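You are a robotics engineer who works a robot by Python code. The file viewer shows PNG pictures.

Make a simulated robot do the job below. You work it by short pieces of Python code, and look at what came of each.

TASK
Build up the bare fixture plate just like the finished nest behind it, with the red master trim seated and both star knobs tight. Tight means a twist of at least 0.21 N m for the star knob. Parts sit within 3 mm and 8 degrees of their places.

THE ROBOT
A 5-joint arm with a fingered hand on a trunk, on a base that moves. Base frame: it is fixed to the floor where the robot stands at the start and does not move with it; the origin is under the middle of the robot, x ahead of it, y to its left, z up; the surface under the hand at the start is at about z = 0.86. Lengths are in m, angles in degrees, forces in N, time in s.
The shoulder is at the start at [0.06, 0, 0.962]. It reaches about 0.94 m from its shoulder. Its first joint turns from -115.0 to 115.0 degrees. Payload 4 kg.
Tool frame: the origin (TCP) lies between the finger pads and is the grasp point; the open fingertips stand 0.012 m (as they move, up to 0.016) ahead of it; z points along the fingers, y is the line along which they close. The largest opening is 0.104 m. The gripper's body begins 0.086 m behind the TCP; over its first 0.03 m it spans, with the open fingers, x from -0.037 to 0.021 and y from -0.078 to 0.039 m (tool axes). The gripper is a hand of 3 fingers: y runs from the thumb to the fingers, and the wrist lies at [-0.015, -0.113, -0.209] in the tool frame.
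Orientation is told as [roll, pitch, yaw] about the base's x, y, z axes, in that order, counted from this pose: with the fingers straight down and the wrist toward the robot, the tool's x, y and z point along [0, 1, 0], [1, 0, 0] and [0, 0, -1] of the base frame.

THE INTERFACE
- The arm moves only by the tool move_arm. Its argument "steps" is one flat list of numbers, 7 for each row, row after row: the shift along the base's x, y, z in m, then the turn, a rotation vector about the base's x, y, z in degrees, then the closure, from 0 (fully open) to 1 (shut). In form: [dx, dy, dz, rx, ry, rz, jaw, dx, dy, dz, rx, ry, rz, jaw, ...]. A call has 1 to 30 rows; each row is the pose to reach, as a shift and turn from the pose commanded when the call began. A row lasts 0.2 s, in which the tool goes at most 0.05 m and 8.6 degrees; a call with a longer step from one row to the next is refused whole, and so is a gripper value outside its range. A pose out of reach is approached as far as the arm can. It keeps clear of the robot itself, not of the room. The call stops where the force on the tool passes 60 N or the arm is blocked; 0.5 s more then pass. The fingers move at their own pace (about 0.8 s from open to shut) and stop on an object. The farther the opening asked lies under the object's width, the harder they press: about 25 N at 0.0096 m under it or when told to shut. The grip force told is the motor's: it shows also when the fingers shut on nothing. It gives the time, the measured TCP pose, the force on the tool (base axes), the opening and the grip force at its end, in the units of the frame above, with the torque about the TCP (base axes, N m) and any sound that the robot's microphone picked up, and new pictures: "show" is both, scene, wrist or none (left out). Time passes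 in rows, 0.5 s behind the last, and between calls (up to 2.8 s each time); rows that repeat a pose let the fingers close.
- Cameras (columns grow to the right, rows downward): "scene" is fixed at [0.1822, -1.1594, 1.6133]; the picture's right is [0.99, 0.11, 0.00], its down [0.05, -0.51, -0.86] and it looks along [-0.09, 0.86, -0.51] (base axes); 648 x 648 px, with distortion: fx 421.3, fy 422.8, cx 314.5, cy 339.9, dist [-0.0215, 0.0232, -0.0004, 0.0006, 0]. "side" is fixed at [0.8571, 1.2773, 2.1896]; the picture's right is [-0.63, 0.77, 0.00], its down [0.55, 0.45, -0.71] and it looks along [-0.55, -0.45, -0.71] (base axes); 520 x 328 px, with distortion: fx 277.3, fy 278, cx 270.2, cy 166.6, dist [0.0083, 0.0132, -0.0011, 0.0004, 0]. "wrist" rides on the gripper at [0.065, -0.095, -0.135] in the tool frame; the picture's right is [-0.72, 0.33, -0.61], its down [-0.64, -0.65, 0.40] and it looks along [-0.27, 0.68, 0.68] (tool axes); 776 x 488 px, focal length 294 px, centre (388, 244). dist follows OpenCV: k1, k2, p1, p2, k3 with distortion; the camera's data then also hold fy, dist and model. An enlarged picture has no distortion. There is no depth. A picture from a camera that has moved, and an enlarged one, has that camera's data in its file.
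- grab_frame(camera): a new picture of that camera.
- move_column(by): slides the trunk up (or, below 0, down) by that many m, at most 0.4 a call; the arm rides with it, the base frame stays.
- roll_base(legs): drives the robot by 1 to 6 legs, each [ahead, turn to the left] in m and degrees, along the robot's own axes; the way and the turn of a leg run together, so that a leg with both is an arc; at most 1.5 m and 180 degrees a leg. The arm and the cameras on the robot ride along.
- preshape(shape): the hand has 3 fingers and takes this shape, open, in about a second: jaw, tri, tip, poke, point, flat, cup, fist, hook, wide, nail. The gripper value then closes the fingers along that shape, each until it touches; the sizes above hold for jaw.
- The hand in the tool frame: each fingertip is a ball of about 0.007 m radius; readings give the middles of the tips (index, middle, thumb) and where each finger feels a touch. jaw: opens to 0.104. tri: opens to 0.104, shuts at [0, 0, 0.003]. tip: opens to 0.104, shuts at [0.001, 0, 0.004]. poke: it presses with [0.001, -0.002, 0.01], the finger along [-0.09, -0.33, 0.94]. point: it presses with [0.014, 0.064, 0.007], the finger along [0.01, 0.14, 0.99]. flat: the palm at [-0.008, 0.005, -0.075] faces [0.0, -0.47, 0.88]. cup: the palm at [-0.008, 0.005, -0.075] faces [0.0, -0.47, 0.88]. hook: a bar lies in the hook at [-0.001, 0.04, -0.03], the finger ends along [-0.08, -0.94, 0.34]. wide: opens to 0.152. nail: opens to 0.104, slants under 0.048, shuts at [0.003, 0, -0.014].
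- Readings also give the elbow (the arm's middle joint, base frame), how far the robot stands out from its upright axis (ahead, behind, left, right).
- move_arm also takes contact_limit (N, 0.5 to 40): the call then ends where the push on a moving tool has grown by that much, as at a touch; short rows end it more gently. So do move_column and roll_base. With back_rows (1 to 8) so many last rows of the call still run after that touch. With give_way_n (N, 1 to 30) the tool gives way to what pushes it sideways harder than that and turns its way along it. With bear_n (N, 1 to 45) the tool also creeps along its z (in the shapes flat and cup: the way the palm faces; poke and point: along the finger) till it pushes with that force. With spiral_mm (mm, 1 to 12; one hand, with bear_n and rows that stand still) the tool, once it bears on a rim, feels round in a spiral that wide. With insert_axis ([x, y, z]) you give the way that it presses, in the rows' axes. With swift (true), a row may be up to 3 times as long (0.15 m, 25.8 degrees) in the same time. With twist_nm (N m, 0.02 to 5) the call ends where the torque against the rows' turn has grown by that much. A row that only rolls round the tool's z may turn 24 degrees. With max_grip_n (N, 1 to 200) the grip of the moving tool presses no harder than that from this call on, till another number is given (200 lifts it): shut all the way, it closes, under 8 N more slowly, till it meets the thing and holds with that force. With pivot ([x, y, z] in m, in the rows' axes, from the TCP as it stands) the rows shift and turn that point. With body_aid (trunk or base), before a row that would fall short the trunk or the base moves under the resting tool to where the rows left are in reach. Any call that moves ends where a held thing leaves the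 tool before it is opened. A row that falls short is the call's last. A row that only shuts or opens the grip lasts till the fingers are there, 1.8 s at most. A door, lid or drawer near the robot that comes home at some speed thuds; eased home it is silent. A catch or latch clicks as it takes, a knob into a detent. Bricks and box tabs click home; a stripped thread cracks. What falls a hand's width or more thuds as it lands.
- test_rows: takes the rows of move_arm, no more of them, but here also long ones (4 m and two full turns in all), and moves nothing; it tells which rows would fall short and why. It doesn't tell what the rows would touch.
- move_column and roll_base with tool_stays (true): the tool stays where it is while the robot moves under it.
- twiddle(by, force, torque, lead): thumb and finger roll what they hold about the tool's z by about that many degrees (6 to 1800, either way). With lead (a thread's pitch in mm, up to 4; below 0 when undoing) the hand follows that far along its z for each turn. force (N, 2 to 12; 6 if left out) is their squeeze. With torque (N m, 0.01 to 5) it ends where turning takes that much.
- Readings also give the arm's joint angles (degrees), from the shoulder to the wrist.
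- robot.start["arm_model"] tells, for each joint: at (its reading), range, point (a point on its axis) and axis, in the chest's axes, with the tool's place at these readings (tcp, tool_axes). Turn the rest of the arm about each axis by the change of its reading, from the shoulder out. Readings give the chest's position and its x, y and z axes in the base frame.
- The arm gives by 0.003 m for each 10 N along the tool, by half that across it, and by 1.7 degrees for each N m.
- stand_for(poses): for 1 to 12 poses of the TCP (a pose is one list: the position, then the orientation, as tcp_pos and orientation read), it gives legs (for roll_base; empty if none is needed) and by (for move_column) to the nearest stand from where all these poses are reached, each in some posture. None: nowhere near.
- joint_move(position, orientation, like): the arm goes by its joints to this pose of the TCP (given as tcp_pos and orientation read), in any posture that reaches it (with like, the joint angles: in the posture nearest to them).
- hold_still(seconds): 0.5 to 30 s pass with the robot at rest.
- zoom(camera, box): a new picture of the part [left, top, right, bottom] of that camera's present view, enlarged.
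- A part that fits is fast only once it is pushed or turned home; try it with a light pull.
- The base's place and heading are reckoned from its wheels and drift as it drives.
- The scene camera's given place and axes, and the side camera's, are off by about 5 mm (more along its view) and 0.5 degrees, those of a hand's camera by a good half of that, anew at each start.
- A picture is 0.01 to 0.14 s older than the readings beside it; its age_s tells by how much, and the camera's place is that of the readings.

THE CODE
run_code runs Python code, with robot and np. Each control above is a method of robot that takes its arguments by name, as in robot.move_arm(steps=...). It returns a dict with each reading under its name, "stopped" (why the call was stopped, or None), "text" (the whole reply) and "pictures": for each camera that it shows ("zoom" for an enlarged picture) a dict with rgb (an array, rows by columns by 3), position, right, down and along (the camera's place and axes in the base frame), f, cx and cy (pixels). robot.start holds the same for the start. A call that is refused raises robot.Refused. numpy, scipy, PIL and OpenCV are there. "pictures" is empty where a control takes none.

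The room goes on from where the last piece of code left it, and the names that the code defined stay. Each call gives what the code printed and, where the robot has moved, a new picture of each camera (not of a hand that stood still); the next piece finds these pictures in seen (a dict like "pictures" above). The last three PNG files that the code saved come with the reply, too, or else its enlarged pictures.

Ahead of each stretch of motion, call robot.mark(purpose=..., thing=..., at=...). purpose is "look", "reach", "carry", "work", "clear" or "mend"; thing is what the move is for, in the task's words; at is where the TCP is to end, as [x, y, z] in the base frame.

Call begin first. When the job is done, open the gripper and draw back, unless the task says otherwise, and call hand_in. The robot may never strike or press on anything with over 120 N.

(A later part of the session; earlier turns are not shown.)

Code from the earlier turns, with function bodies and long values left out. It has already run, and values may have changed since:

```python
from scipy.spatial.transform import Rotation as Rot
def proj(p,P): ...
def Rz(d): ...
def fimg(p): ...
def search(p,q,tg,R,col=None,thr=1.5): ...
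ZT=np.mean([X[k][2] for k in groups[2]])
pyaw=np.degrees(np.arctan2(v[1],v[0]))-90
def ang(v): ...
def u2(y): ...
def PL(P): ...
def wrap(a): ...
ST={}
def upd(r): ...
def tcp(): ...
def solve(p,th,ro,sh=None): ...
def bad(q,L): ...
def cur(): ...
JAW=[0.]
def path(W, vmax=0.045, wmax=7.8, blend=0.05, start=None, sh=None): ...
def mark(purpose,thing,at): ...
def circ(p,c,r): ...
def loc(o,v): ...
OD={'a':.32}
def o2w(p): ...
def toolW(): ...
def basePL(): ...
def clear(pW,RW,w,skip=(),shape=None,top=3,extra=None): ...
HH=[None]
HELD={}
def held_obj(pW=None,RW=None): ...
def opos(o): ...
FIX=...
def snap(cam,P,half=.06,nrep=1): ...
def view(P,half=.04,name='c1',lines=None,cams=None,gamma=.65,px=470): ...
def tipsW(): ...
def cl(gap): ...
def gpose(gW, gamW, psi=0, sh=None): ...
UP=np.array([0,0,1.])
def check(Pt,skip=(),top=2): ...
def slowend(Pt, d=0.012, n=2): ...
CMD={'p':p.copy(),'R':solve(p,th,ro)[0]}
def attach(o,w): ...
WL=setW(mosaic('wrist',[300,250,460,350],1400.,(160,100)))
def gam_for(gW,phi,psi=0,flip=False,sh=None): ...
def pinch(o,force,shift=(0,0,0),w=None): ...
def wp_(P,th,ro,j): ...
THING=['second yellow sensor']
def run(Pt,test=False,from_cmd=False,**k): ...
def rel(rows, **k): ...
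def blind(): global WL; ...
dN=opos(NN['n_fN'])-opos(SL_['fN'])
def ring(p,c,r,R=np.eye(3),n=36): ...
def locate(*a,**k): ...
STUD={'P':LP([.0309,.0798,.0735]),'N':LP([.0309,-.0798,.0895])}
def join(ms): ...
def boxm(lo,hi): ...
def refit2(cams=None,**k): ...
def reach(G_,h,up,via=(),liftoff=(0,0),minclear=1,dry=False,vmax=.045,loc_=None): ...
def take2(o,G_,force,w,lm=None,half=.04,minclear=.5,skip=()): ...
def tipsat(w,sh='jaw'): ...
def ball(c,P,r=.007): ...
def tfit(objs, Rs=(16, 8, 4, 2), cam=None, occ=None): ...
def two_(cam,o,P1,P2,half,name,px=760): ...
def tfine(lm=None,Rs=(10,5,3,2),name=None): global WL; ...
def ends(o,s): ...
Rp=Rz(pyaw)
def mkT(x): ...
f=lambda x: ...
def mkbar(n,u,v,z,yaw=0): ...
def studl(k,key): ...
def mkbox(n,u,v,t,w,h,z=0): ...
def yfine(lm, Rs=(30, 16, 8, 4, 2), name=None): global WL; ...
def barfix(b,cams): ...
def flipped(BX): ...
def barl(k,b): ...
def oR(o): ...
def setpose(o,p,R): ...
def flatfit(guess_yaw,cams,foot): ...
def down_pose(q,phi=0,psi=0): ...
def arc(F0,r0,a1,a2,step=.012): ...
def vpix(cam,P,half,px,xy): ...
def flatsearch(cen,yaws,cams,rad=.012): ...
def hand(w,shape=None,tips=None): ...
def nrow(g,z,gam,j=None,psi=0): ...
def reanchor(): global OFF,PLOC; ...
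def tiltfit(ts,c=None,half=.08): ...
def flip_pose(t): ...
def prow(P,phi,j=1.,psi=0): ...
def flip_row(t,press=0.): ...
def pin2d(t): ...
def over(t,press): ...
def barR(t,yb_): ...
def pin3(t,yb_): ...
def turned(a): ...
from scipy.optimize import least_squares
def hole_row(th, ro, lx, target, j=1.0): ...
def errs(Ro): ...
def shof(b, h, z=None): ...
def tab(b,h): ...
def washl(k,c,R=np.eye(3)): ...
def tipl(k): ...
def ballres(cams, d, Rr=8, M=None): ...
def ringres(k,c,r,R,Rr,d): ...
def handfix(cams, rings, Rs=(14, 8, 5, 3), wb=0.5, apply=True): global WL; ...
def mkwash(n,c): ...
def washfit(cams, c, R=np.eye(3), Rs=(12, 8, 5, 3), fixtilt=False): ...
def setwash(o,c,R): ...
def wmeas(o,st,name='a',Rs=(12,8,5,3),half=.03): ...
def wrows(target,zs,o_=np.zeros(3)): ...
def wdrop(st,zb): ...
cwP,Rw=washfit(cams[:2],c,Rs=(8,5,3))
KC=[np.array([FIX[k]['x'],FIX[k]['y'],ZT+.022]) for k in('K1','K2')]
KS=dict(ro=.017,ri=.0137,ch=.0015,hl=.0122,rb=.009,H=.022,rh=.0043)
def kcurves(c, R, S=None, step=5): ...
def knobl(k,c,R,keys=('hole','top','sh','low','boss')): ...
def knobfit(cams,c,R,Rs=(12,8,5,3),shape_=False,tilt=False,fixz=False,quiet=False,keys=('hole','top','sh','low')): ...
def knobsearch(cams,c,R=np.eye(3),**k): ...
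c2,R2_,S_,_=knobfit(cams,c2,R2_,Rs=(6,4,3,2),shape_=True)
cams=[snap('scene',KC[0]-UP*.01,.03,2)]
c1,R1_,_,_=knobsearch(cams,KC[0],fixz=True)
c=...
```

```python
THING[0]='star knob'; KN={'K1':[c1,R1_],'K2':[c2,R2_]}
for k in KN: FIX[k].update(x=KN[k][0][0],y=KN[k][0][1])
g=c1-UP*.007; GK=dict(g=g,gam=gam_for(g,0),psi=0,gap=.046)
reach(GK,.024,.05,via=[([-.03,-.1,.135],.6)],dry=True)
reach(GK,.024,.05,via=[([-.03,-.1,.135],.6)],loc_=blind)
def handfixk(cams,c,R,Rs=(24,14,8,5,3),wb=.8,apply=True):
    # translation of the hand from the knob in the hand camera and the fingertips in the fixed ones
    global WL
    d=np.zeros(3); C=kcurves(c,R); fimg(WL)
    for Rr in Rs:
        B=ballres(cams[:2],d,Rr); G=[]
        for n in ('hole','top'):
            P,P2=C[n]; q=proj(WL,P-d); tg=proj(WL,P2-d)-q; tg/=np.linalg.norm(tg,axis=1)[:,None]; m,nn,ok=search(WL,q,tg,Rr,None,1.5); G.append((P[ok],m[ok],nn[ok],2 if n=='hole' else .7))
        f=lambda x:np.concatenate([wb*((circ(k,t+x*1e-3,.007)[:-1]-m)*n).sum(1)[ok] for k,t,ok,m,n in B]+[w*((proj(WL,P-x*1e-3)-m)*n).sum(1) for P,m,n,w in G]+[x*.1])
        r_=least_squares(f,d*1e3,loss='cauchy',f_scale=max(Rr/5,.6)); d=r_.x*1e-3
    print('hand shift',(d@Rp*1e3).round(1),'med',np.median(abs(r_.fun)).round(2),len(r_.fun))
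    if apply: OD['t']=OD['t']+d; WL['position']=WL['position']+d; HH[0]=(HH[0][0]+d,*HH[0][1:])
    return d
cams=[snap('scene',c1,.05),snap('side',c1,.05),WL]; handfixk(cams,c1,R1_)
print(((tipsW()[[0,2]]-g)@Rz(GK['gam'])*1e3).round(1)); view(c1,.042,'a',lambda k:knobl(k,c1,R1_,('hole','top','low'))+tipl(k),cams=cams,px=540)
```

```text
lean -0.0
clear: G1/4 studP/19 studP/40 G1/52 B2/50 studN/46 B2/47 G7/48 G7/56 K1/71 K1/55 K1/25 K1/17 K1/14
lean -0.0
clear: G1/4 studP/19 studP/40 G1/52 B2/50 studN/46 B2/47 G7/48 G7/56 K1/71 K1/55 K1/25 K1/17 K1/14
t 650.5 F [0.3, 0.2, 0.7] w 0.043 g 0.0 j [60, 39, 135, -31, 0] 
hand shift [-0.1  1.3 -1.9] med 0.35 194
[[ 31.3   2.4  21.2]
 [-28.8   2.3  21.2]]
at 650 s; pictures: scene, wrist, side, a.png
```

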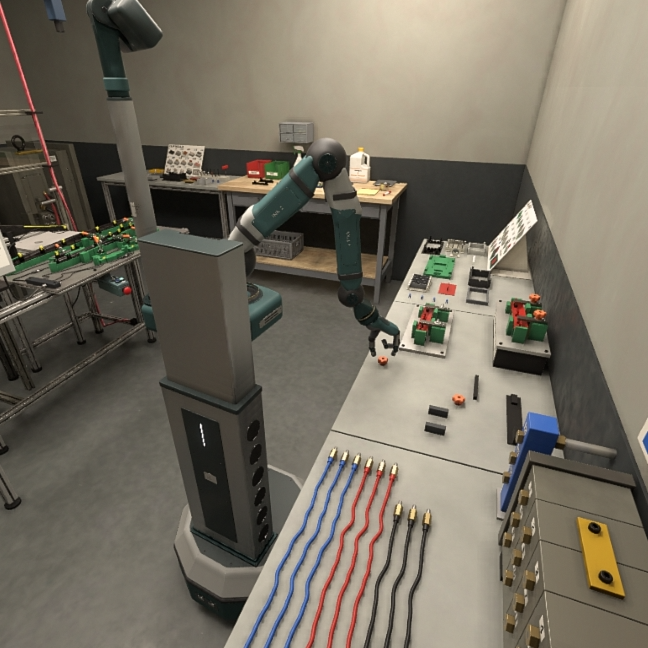

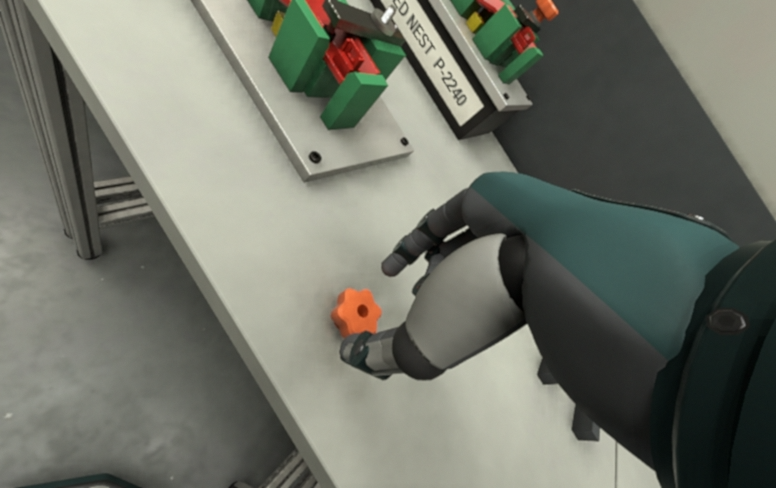

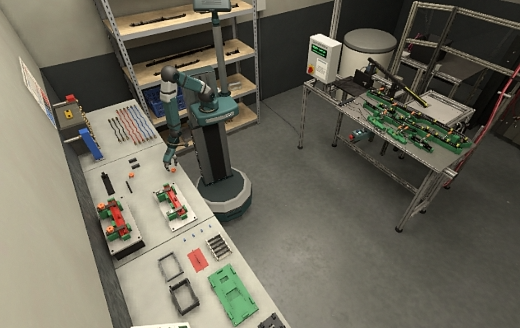

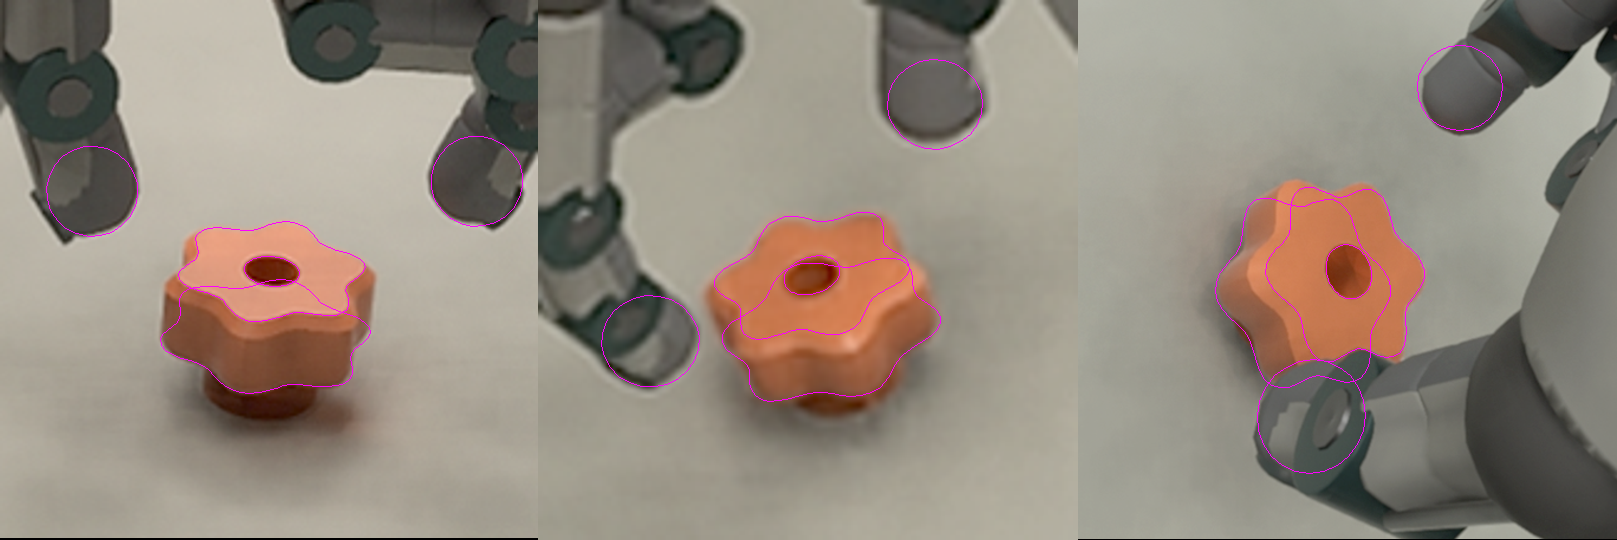

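```python
c1,R1_,_,_=knobfit(cams[:2],c1,R1_,Rs=(6,4,3)); handfixk(cams,c1,R1_,Rs=(12,8,5,3),wb=1.5)
g=c1-UP*.007; ga=gam_for(g,0); p,th,ro,ph=gpose(g+u2(ga)*.0007,ga); c0=cur(); j=JAW[0]; print((p-c0[:3])*1e3,ph)
Pt=np.array([wp_(p+UP*z,th,ro,j) for z in (.015,.008,.003,0)]); check(Pt)
r=run(Pt,contact_limit=3); blind(); cams=[snap('scene',c1,.05),snap('side',c1,.05),WL]; handfixk(cams,c1,R1_,Rs=(14,8,5,3),wb=1.5)
print(ST['fingertips'],wrap(ga-pyaw)); print(((tipsW()[[0,2]]-g)@Rz(ga)*1e3).round(1)); view(g,.042,'a',lambda k:knobl(k,c1,R1_,('hole','top','low'))+tipl(k),cams=cams,px=540)
```

```text
knob [-0.1062 -0.2713  0.0215] lobe 29.4 lean [ 0. -0.] med 0.2 372 428 
hand shift [-0.1  0.3 -0.1] med 0.37 194
[  0.5185  -1.4426 -22.123 ] -8.959962540037175e-07
clear: K1/7 K1/5 K1/5 K1/5
t 651.8 F [-0.6, -0.5, 0.2] w 0.043 g 0.1 j [60, 43, 134, -33, 0] 
hand shift [ 0.2  0.6 -0.1] med 0.48 198
[[0.0007, 0.0303, 0.004], [-0.0083, -0.0037, -0.0485], [0.0006, -0.0298, 0.0041]] 22.987132672665297
[[ 32.1   1.5  -1. ]
 [-28.    1.3  -1. ]]
at 652 s; pictures: scene, wrist, side, a.png
```

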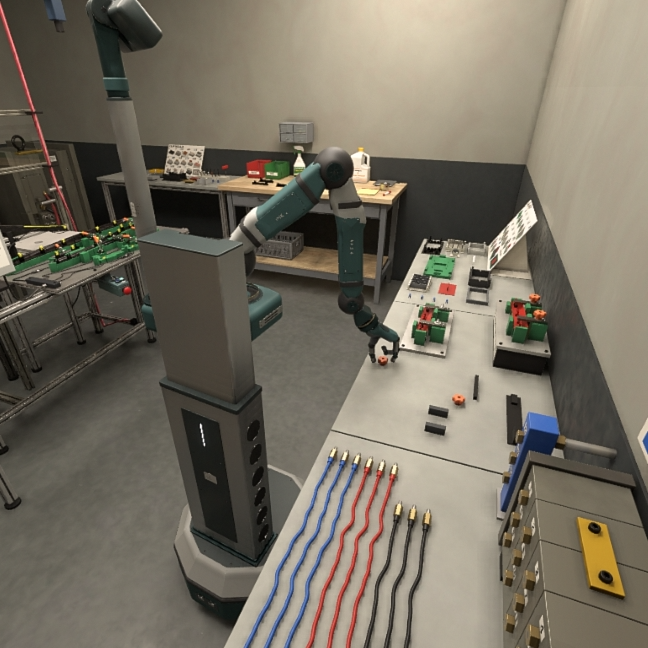

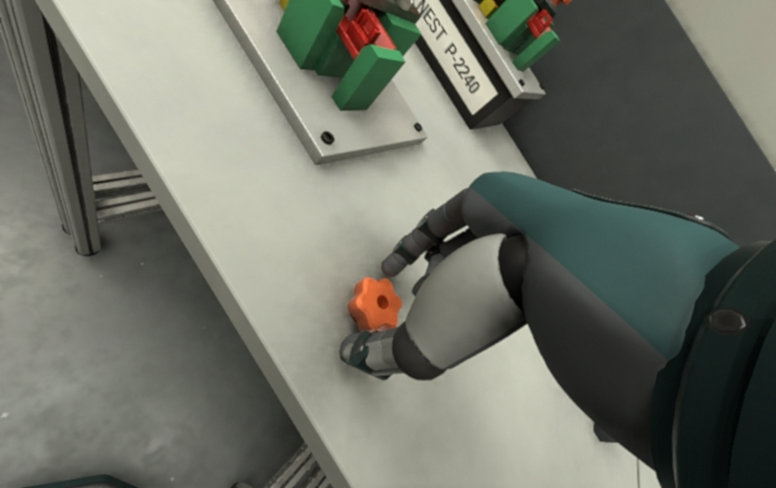

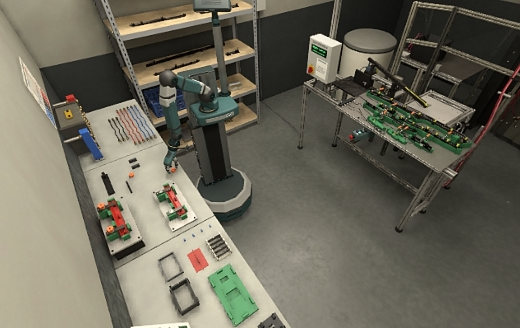

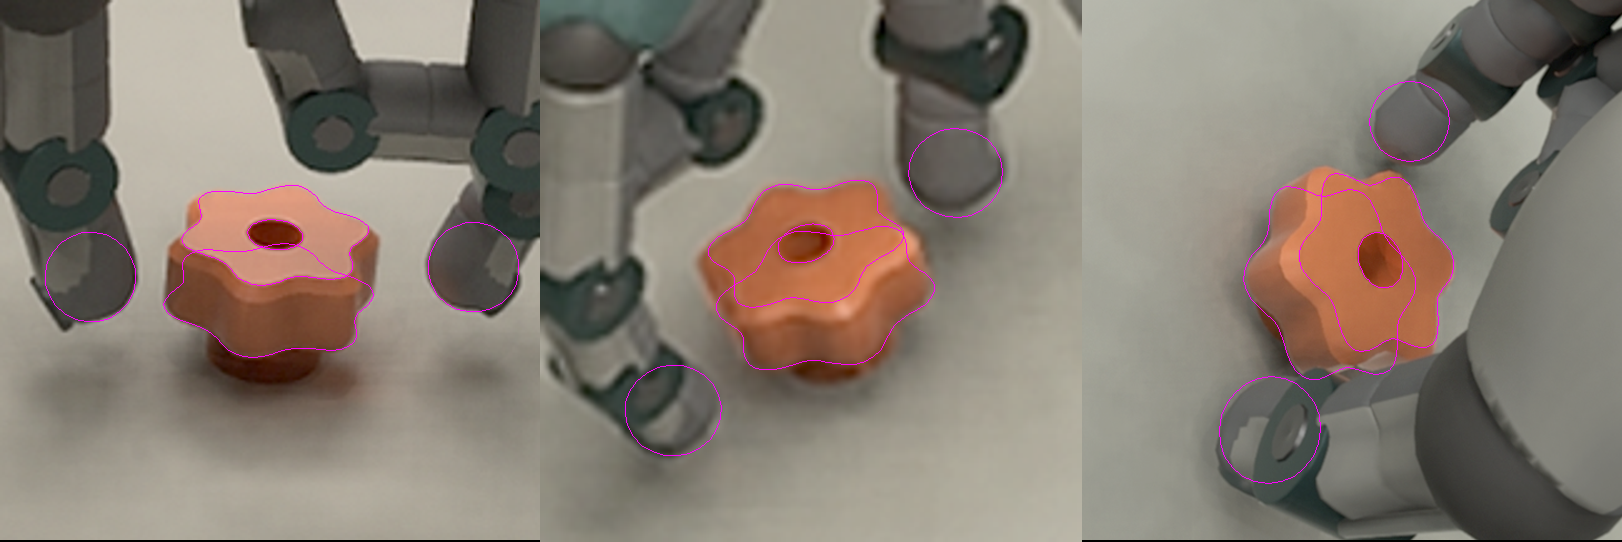

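```python
def mkknob(n,c,R): o=dict(n=n,k='box',t=.024,w=.024,h=KS['H'],col=None,x=0,y=0,z=0,yaw=0,rx=0,ry=0); setpose(o,c-R[:,2]*KS['H'],R); return o
def setknob(o,c,R): setpose(o,c-R[:,2]*KS['H'],R)
def ktop(o): return loc(o,[0,0,KS['H']])
FIX.pop('K1'); K1=mkknob('K1',c1,R1_); sh=Rz(ga-OD['a'])@np.array([-.0012,-.0009,.0007])
r=pinch(K1,5,sh,w=.034); print(ST['touch']); blind(); cams=[snap('scene',c1,.05),snap('side',c1,.05),WL]
ck,Rk,_,_=knobfit(cams[:2],c1,R1_,Rs=(12,8,5,3),tilt=True); handfixk(cams,ck,Rk,Rs=(10,6,4,3),wb=.5); setknob(K1,ck,Rk); attach(K1,ST['gripper_width'])
print(((tipsW()[[0,2]]-(ck-UP*.007))@Rz(ga)*1e3).round(1),HELD['p']); view(g,.036,'a',lambda k:knobl(k,ck,Rk,('hole','top','low')),cams=cams,px=540)
```

```text
t 653.7 F [-0.2, -0.4, 0.4] w 0.0239 g 5.0 j [61, 43, 134, -33, 0] 
    tips [[0.0006, 0.018, 0.0043], [-0.0083, -0.0042, -0.0532], [0.0006, -0.0198, 0.0032]]
[[0.0001, 0.0149, 0.004], None, [0.0011, -0.0144, 0.0031]]
knob [-0.1051 -0.271   0.0215] lobe 28.1 lean [ 0.1 -0.2] med 0.2 365 421 
hand shift [ 0.9  0.2 -0.1] med 0.36 178
[[ 18.5   0.3  -0.5]
 [-19.3   0.3   0.7]] [ 0.0004 -0.0005  0.0185]
at 654 s; pictures: scene, wrist, side, a.png
```

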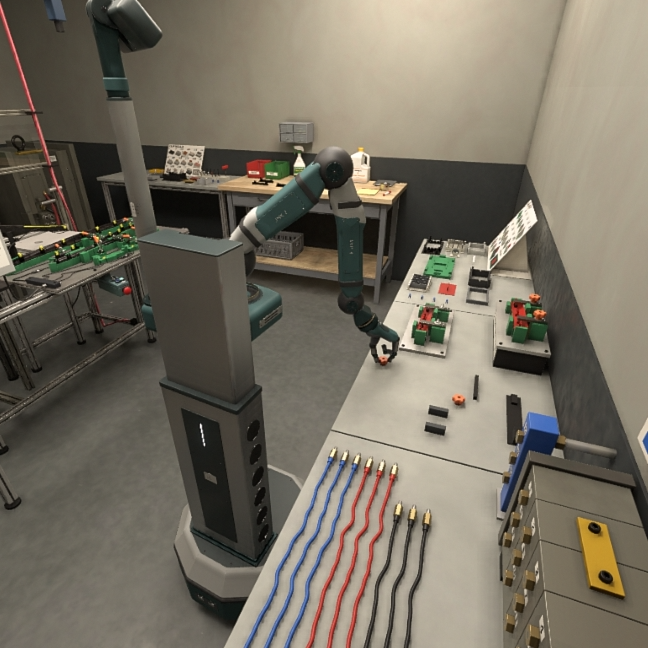

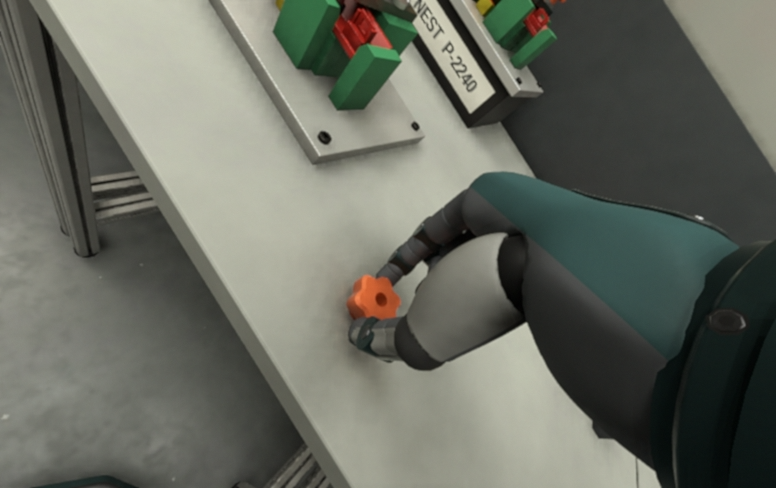

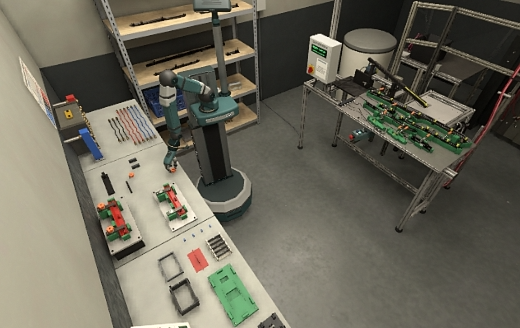

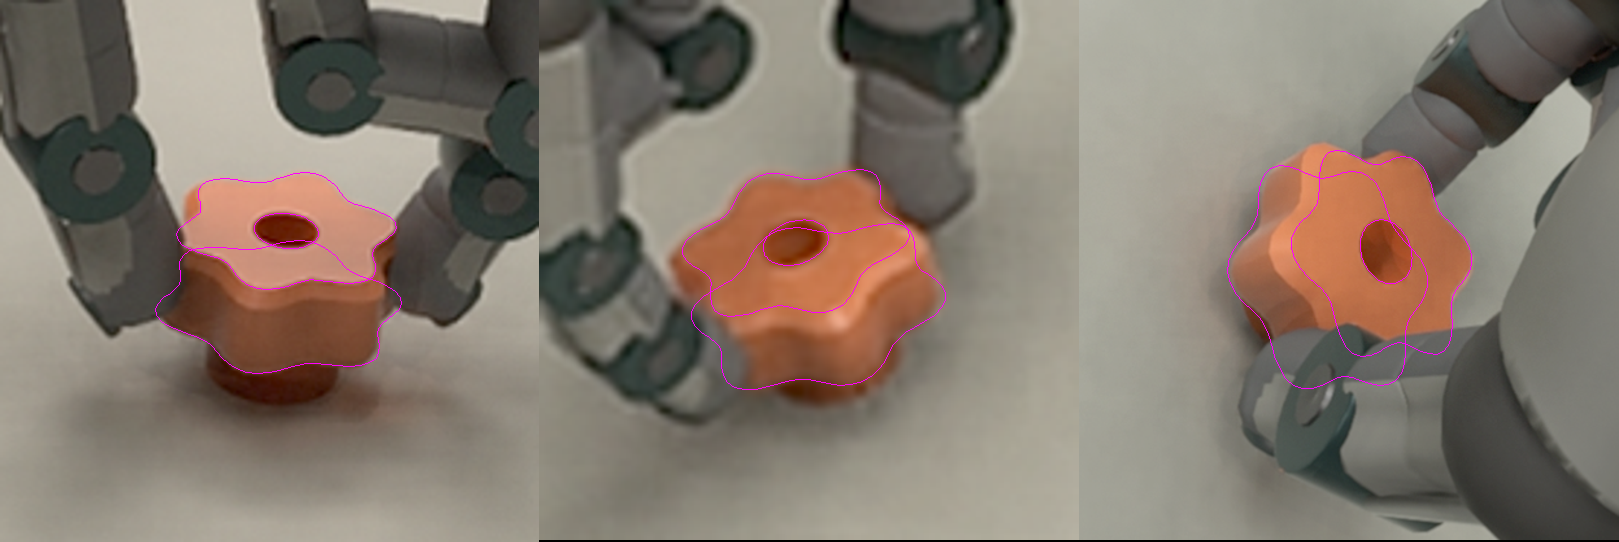

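```python
def kmeas(o,st,name='a',Rs=(12,8,5,3),half=.034,loc_=blind):
    loc_(); held_obj(); c=ktop(o); cams=[snap('scene',c-UP*.012,.042),snap('side',c-UP*.012,.042),WL]; ck,Rk,_,_=knobfit(cams[:2],c,oR(o),Rs=Rs,tilt=True); setknob(o,ck,Rk); attach(o,HELD['w'])
    print('bottom off stud tip',((opos(o)-STUD[st])@Rp*1e3).round(1))
    view(ck-UP*.014,half,name,lambda k:knobl(k,ck,Rk,('hole','top','boss'))+studl(k,st),cams=cams,px=520)
c0=cur(); w1,Ro=hole_row(c0[3],c0[4],np.zeros(3),STUD['N']+UP*.007); p=np.array(w1[:3]); print(errs(Ro))
s0=np.r_[c0[:3]+UP*.005,c0[3:],1]
Pt=np.r_[[s0],slowend(path([wp_(c0[:3]+UP*.075,*c0[3:],1),wp_(p+UP*.03+(c0[:3]-p)*[.35,.35,0],*c0[3:],1),wp_(p+UP*.02,*c0[3:],1),w1],vmax=.04,blend=.035,start=s0))]; m,b=check(Pt); assert m>3 and not b
mark('carry',THING[0],p-UP*.01); r=run(Pt); kmeas(K1,'N',Rs=(24,14,8,5,3),loc_=lambda:locate(False,Rs=(16,8,4,2)))
```

```text
[ 0.038   0.2347 39.1204]
clear: table/5 table/25 table/62 table/86 G7/79 G7/59 G7/57 studN/53 studN/31 studN/16 studN/14 studN/15
t 656.7 F [1.0, -0.6, 0.5] w 0.0238 g 5.1 j [50, 46, 93, 4, 0] 
tool corr [-0.7 -1.1  0.7] [ 0.36 -0.   -0.02] dz -0.7 base [-0.5031 -0.5126] 83.4
knob [ 0.0307 -0.0805  0.1179] lobe 38.2 lean [ 0.3 -0. ] med 0.22 364 420 
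bottom off stud tip [-0.3 -0.7  6.7]
at 657 s; pictures: scene, wrist, side, c0.png, a.png
```

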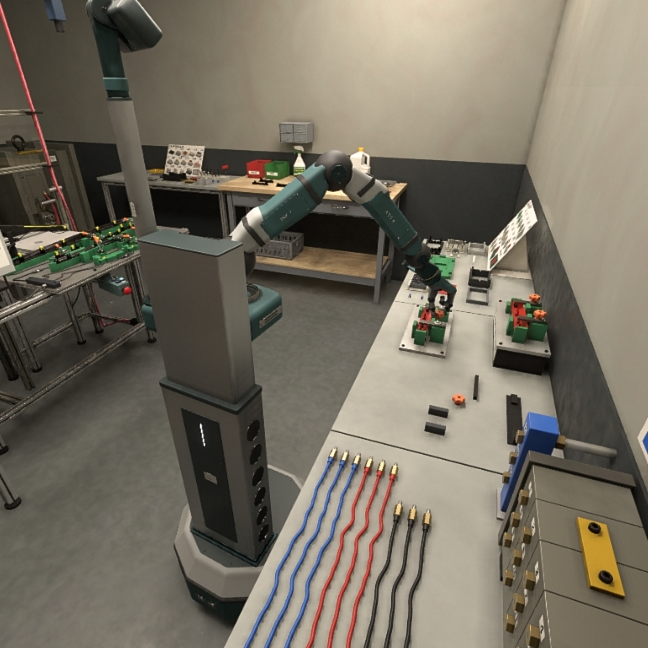

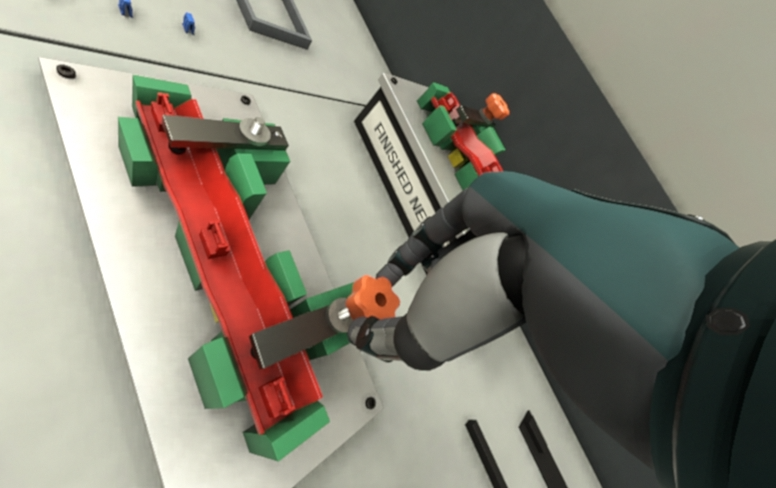

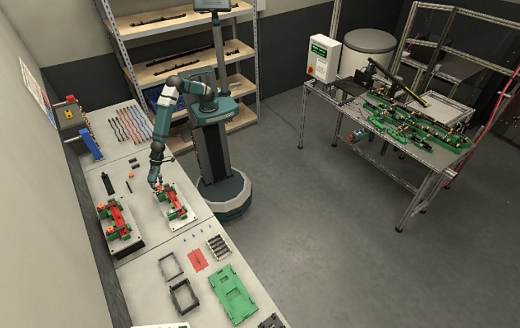

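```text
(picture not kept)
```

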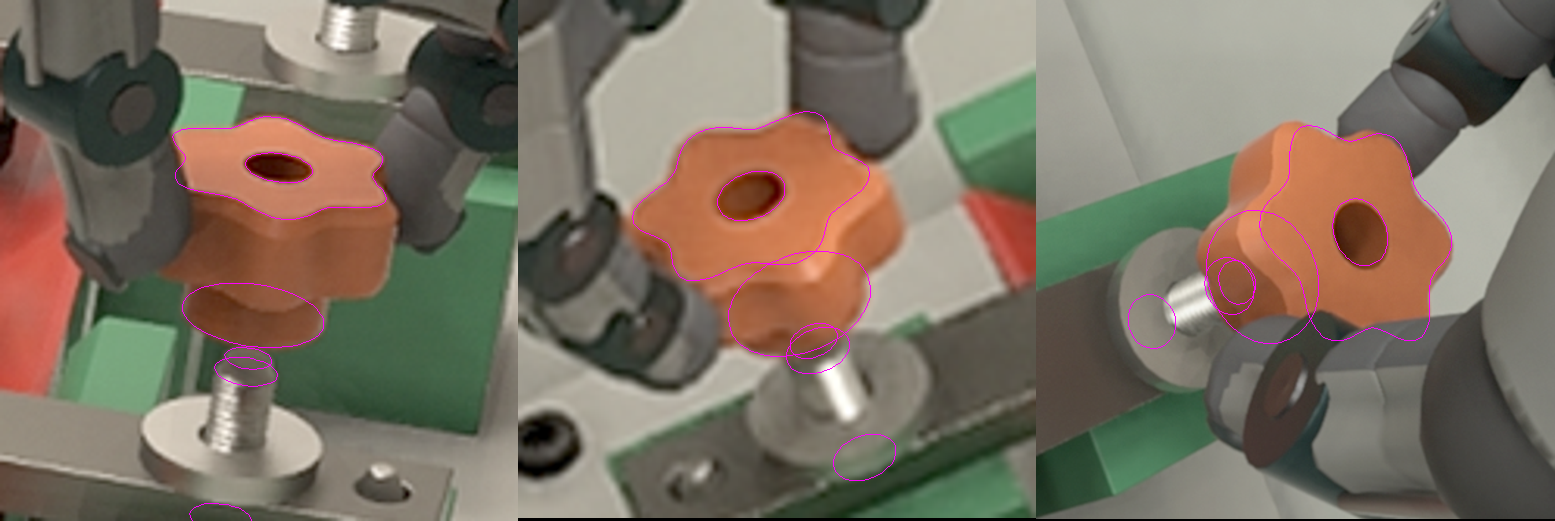

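```python
Pt=wrows(STUD['N'],(.005,.0025,.0005,-.001,-.0025,-.004,-.0055,-.007,-.0085,-.010),Rp@np.array([0,-.0002,0])); r=run(Pt,contact_limit=2.5); print(r['stopped'],np.array(r['wrist_force'])@Rz(pyaw-OD['a']),ST.get('heard')); kmeas(K1,'N')
```

```text
t 659.5 F [0.0, -0.5, 0.9] w 0.0255 g 4.1 j [50, 48, 92, 3, 0] STOP stopped in row 10: the force on the tool changed by as much as was ask
stopped in row 10: the force on the tool changed by as much as was asked; the commanded pose now lies on the row's line, as far along as the tool got [ 0.174  -0.4687  0.9   ] thud
knob [ 0.0311 -0.0801  0.1045] lobe 39.0 lean [ 0.2 -0.2] med 0.23 361 416 
bottom off stud tip [ 0.1 -0.2 -6.7]
at 660 s; pictures: scene, wrist, side, a.png
```

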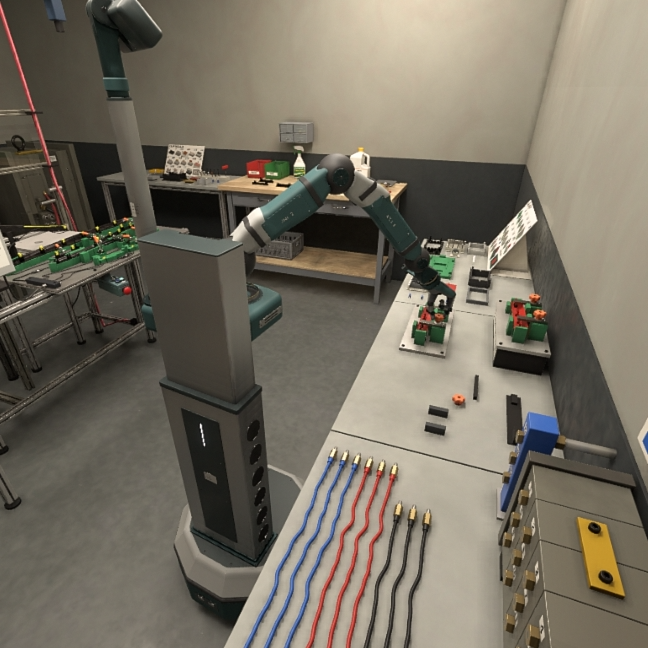

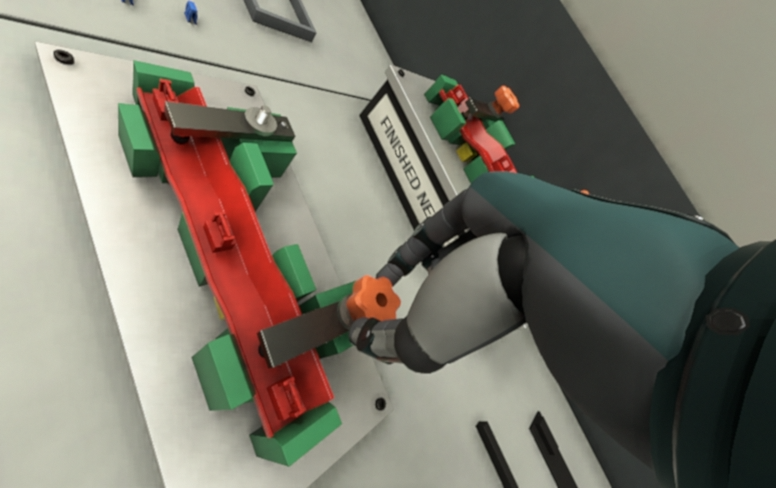

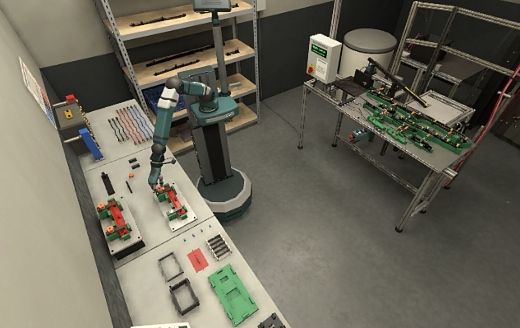

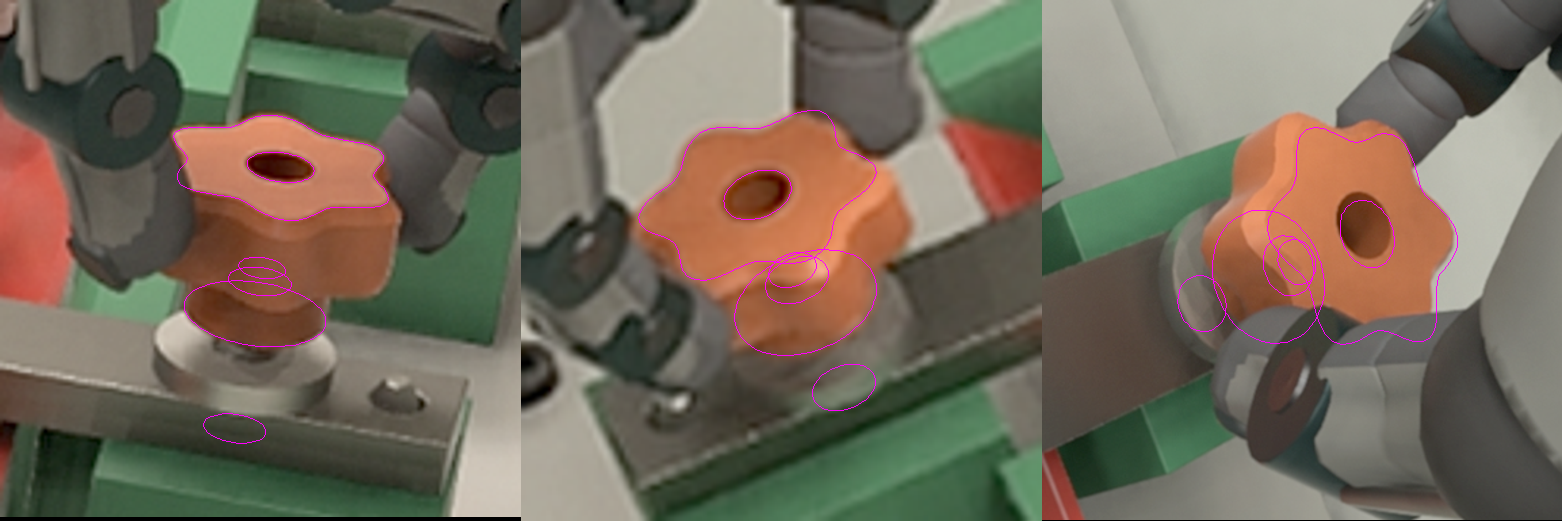

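```python
print(r['text'][:900]); ST.pop('heard',None)
def kfree(st,z,lobe=None,name='a',half=.034):
    blind(); c=STUD[st].copy(); c[2]=ZT+z; cams=[snap('scene',c-UP*.012,.042),snap('side',c-UP*.012,.042),WL]
    ck,Rk,_,_=knobsearch(cams[:2],c,Rs=(14,8,5,3),tilt=True); handfixk(cams,ck,Rk,Rs=(14,8,5,3),wb=.5); pW,RW=toolW(); ga=ang(RW[:,1])
    print('tips',((tipsW()[[0,2]]-ck)@Rz(ga)*1e3).round(1).tolist(),'tcp',((pW-ck)@Rz(ga)*1e3).round(1),'tool lean',np.degrees(-RW[:,2]@Rz(ga))[:2].round(1))
    view(ck-UP*.014,half,name,lambda k:knobl(k,ck,Rk,('hole','top','boss')),cams=cams,px=520); return ck,Rk
def twid(**k):
    t0=ST['time_s']; r=upd(robot.twiddle(**k)); CMD.clear(); JAW[0]=cl(r['gripper_width']); HELD.clear(); print(round(r['time_s']-t0,1),'s',{a:r.get(a) for a in('stopped','fingers rolled','strokes','heard','wrist_force','ft_torque','gripper_width','grasp_force')}); return r
mark('work',THING[0],tcp()[0]-UP*.004); r=twid(by=100,force=6,torque=.15,lead=1.25); print(r['text']); ck,Rk=kfree('N',.1042)
```

```text
time_s: 659.5
tcp_pos: [0.4813, 0.0796, 0.9616]
orientation: [0.1, -0.1, 13.6]
wrist_force: [0.0, -0.5, 0.9]
ft_torque: [0.02, 0.05, 0.02]
gripper_width: 0.0255
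grasp_force: 4.1
shape: tip
fingertips: [[0.0006, 0.018, 0.0043], [-0.0082, -0.0034, -0.0567], [0.0006, -0.0198, 0.0032]]
touch: [[0.0001, 0.0139, 0.0044], -, [-0.0002, -0.0136, 0.0036]]
joint angles: [49.5, 47.5, 0.0, 92.5, 0.0, 3.0, 0.0]
elbow: [0.1215, -0.0235, 1.4217]
joints allow a turn about the tool's z of: [0.0, 0.0]
trunk travel left (down, up): [-0.731, 0.259]
robot x, y, heading: [-0.1765, -0.1408, 63.1]
stands out: [0.532, 0.286, 0.326, 0.527]
chest position: [-0.172, -0.1408, 1.2184]
chest axes: [[0.4535, 0.8912, 0.0], [-0.8912, 0.4535, 0.0], [0.0, 0.0, 1.0]]
stopped in row 10: the force on the tool changed by as much as was asked; the commanded pose now lies on the row's line, as far along as the tool got
8.9 s {'stopped': None, 'fingers rolled': 101.0, 'strokes': 4, 'heard': None, 'wrist_force': [-0.9, 0.1, 1.2], 'ft_torque': [0.0, -0.02, -0.01], 'gripper_width': 0.0308, 'grasp_force': 0.0}
time_s: 668.4
tcp_pos: [0.4812, 0.0796, 0.9613]
orientation: [0.1, 0.0, 13.6]
wrist_force: [-0.9, 0.1, 1.2]
ft_torque: [0.0, -0.02, -0.01]
gripper_width: 0.0308
grasp_force: 0.0
shape: tip
fingertips: [[0.0048, 0.0238, 0.004], [-0.0085, -0.0029, -0.0502], [-0.0054, -0.0224, 0.0036]]
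touch: [-, -, [-0.0048, -0.0154, 0.0034]]
joint angles: [49.5, 47.5, 0.0, 92.5, 0.0, 3.1, 0.0]
elbow: [0.1215, -0.0235, 1.4217]
trunk travel left (down, up): [-0.731, 0.259]
robot x, y, heading: [-0.1765, -0.1408, 63.1]
stands out: [0.534, 0.286, 0.326, 0.527]
chest position: [-0.1719, -0.1408, 1.2184]
chest axes: [[0.4535, 0.8913, 0.0], [-0.8913, 0.4535, 0.0001], [0.0001, 0.0, 1.0]]
fingers rolled: 101.0
strokes: 4
knob [ 0.0311 -0.0802  0.1041] lobe 18.8 lean [ 0.  -0.2] med 0.19 384 423 
hand shift [-0.6 -1.2  0.6] med 0.38 193
tips [[24.6, 4.5, -7.6], [-21.6, -5.7, -7.2]] tcp [ 0.8 -0.3 -3.6] tool lean [-0.  -0.1]
at 668 s; pictures: scene, wrist, side, a.png
```

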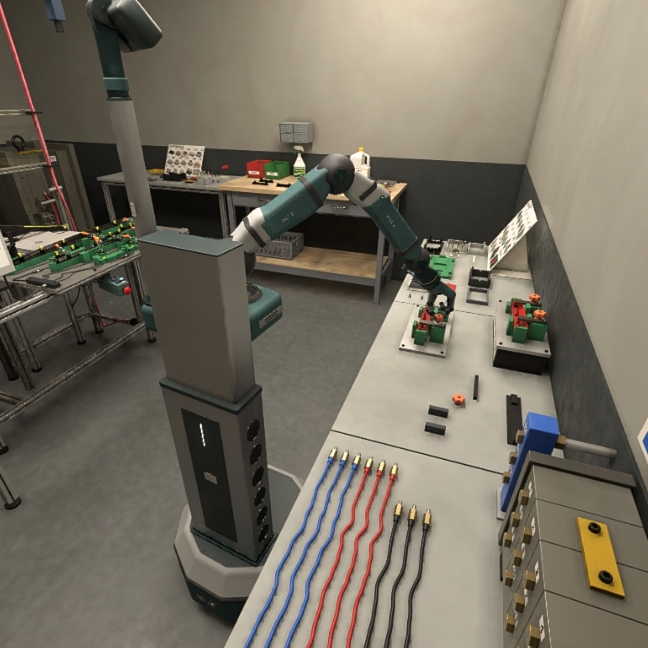

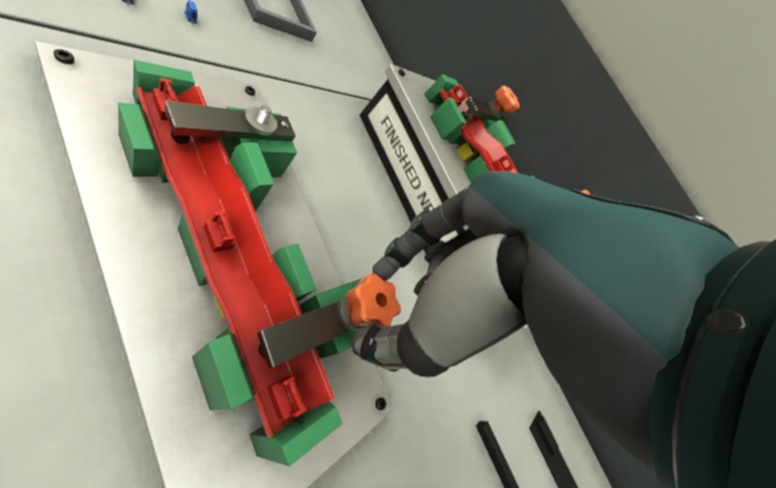

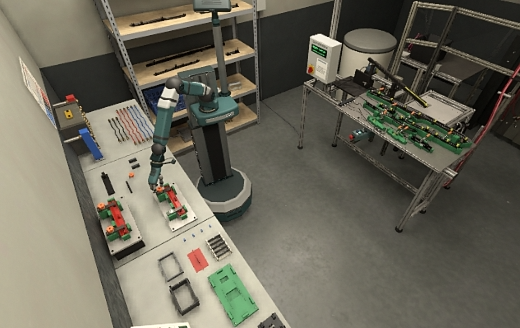

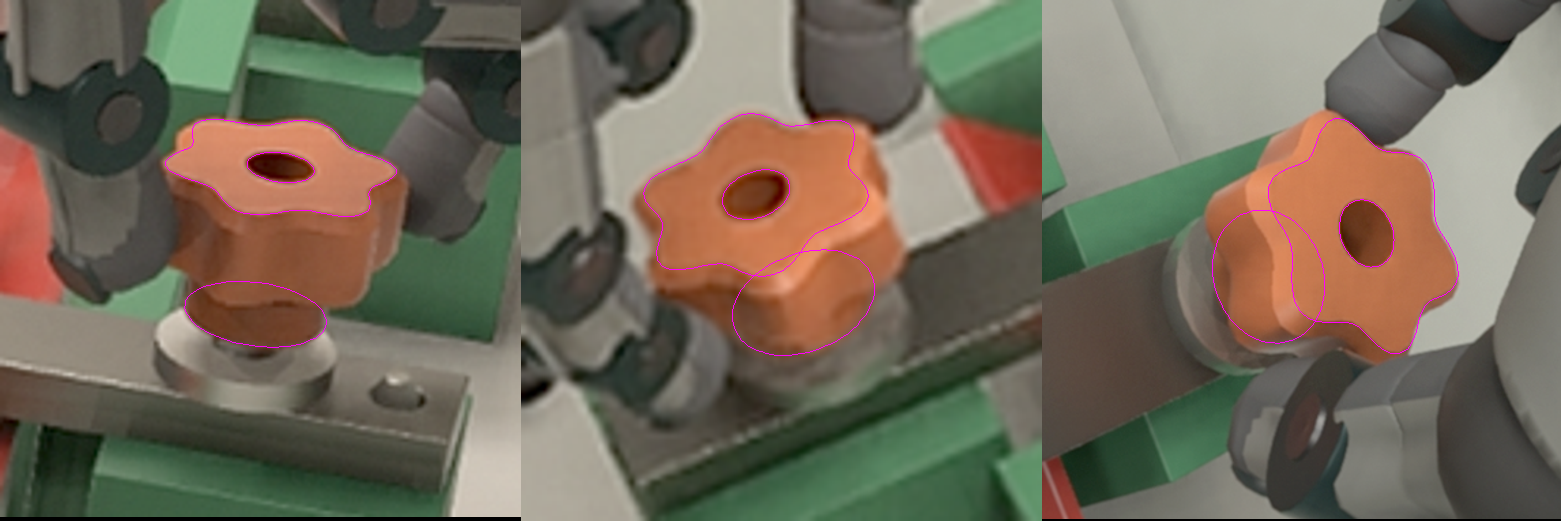

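```python
ga=ang(toolW()[1][:,1])-pyaw; d=-u2(ga)*.001; r=rel([(d[0],d[1],0)])
r=twid(by=1800,force=6,torque=.12,lead=1.25); print(r['text'][-300:]); ck,Rk=kfree('N',.102)
```

```text
t 669.0 F [1.2, -0.4, -0.4] w 0.0328 g 0.0 j [50, 47, 93, 3, 0] 
78.3 s {'stopped': 'it turns too hard, or the strokes slip, at about 0.04 N m', 'fingers rolled': 996.0, 'strokes': 24, 'heard': None, 'wrist_force': [0.1, 0.2, 0.2], 'ft_torque': [0.02, 0.02, 0.01], 'gripper_width': 0.0476, 'grasp_force': 0.1}
ng: [-0.1765, -0.1408, 63.1]
stands out: [0.535, 0.286, 0.326, 0.521]
chest position: [-0.1719, -0.1409, 1.2184]
chest axes: [[0.4536, 0.8912, 0.0001], [-0.8912, 0.4536, 0.0001], [0.0, -0.0001, 1.0]]
fingers rolled: 996.0
strokes: 24
stopped: it turns too hard, or the strokes slip, at about 0.04 N m
knob [ 0.0311 -0.0802  0.0995] lobe 49.4 lean [-0.  -0.2] med 0.18 396 428 
hand shift [ 0.3  0.1 -1.9] med 0.39 198
tips [[27.8, 3.3, -7.5], [-34.8, 1.7, -5.9]] tcp [-2.4  2.1 -3.1] tool lean [0.3 1.5]
at 747 s; pictures: scene, wrist, side, a.png
```

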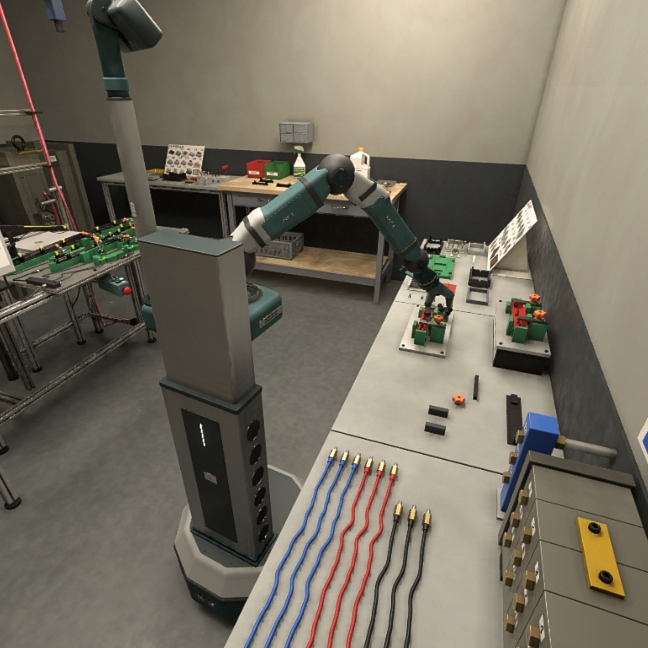

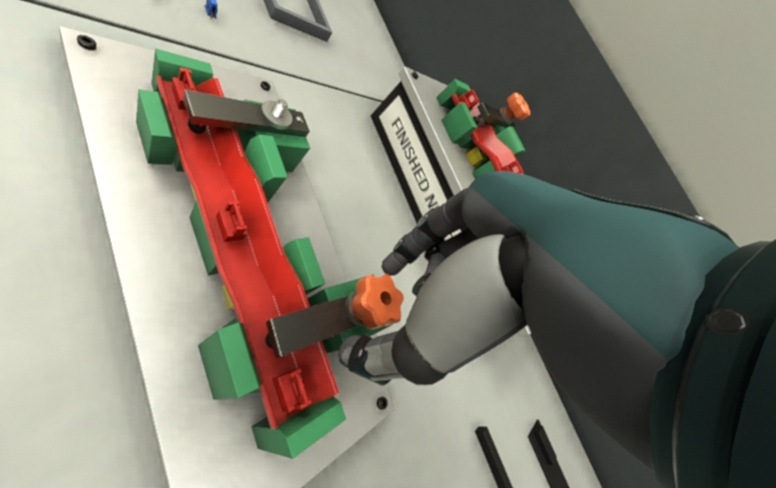

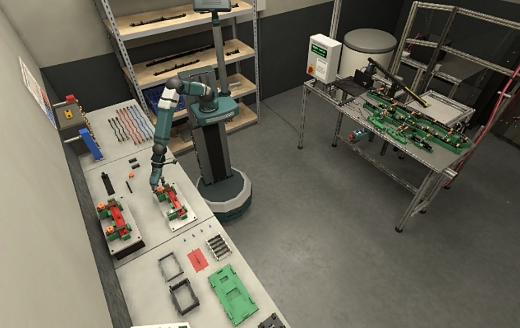

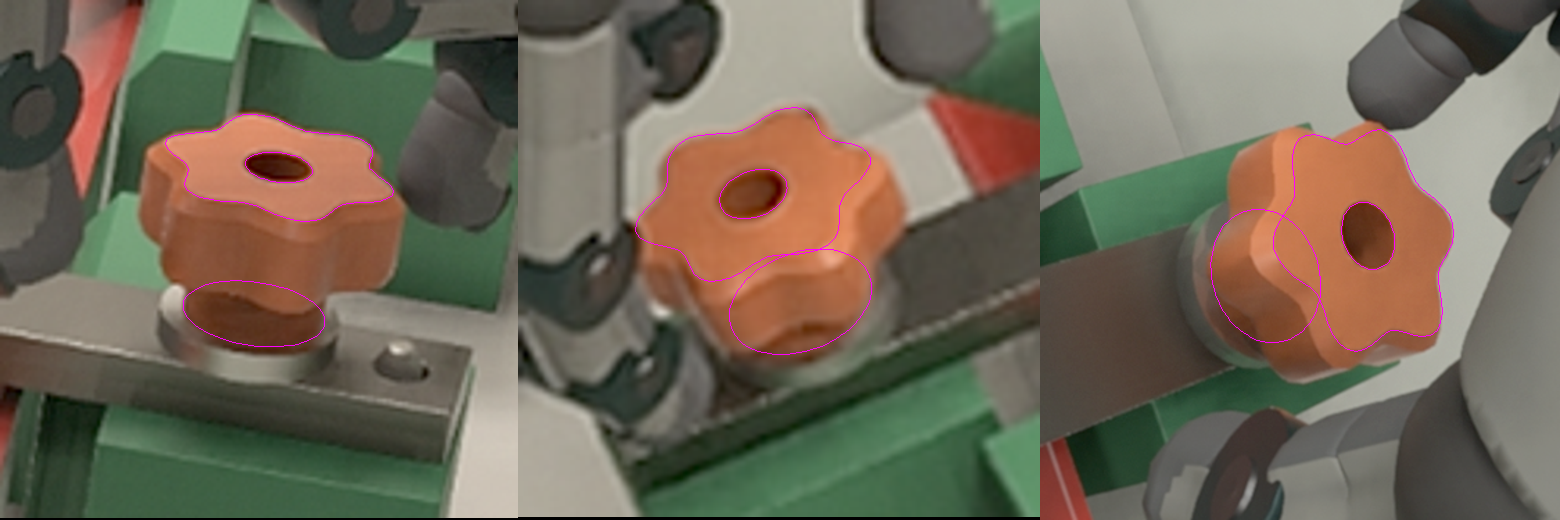

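```python
print(ST['fingertips'],ST['orientation'],cur())
FIX['kN']=dict(n='kN',k='cyl',x=ck[0],y=ck[1],z=ck[2]-.0121,r=.0168,h=.0121)
Pg=ck-UP*.0068
def hand_clear_nontips(pW,RW,gap,skip):
    H=hand(gap); H=H[H[:,2]<-.012]; Pn=pW+H[:,:3]@RW.T; d=Pn-ck; rr=np.maximum(np.hypot(d[:,0],d[:,1])-.0168,0); zz=np.maximum(d[:,2],0); return round(float((np.hypot(rr,zz)-H[:,3]).min()*1e3),1)
for ph in (-50,-40,-30,-20,-10,0,10,20,30,40):
    w=prow(Pg,ph); R,q,L,az=solve(np.array(w[:3]),w[3],w[4]); pW,RW=o2w(np.array(w[:3])),Rz(OD['a'])@R
    print(ph,'gam',round(wrap(ang(RW[:,1])-pyaw),1),np.round(q).astype(int),round(L,3),bad(q,L),clear(pW,RW,.04,('kN','studN'),top=2),hand_clear_nontips(pW,RW,.026,()))
```

```text
[[0.0013, 0.0303, 0.0042], [-0.0094, -0.0039, -0.0473], [-0.0004, -0.0324, 0.003]] [-1.5, 0.3, 15.8] [  0.4771   0.0811   0.9591 143.2787  -2.3526]
-50 gam 83.2 [ 46  49 107 -35 -63] 0.472 [] [(13.4, 'wN', 0), (17.5, 'B2', 0)] 7.1
-40 gam 77.8 [ 46  47 104 -23 -54] 0.488 [] [(13.5, 'wN', 0), (17.4, 'B2', 0)] 7.0
-30 gam 70.3 [ 47  47  99 -13 -44] 0.506 [] [(13.6, 'wN', 0), (17.0, 'B2', 0)] 7.0
-20 gam 60.4 [ 47  48  95  -4 -31] 0.523 [] [(13.7, 'wN', 0), (16.2, 'B2', 0)] 7.2
-10 gam 48.0 [ 48  48  92   1 -16] 0.534 [] [(13.9, 'wN', 0), (14.7, 'B2', 0)] 7.3
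0 gam 34.0 [49 48 92  3  0] 0.536 [] [(13.1, 'B2', 0), (13.9, 'wN', 40)] 7.4
10 gam 20.2 [50 48 94  0 16] 0.528 [] [(12.2, 'B2', 0), (14.0, 'wN', 40)] 7.4
20 gam 8.1 [51 47 98 -7 31] 0.512 [] [(12.4, 'B2', 0), (14.0, 'wN', 40)] 7.3
30 gam -1.5 [ 51  48 102 -16  44] 0.493 [] [(12.5, 'B2', 40), (14.0, 'wN', 40)] 7.1
40 gam -8.6 [ 52  49 106 -27  54] 0.477 [] [(12.5, 'B2', 40), (14.1, 'wN', 40)] 7.0
at 747 s; pictures: none, as the robot has not moved
```

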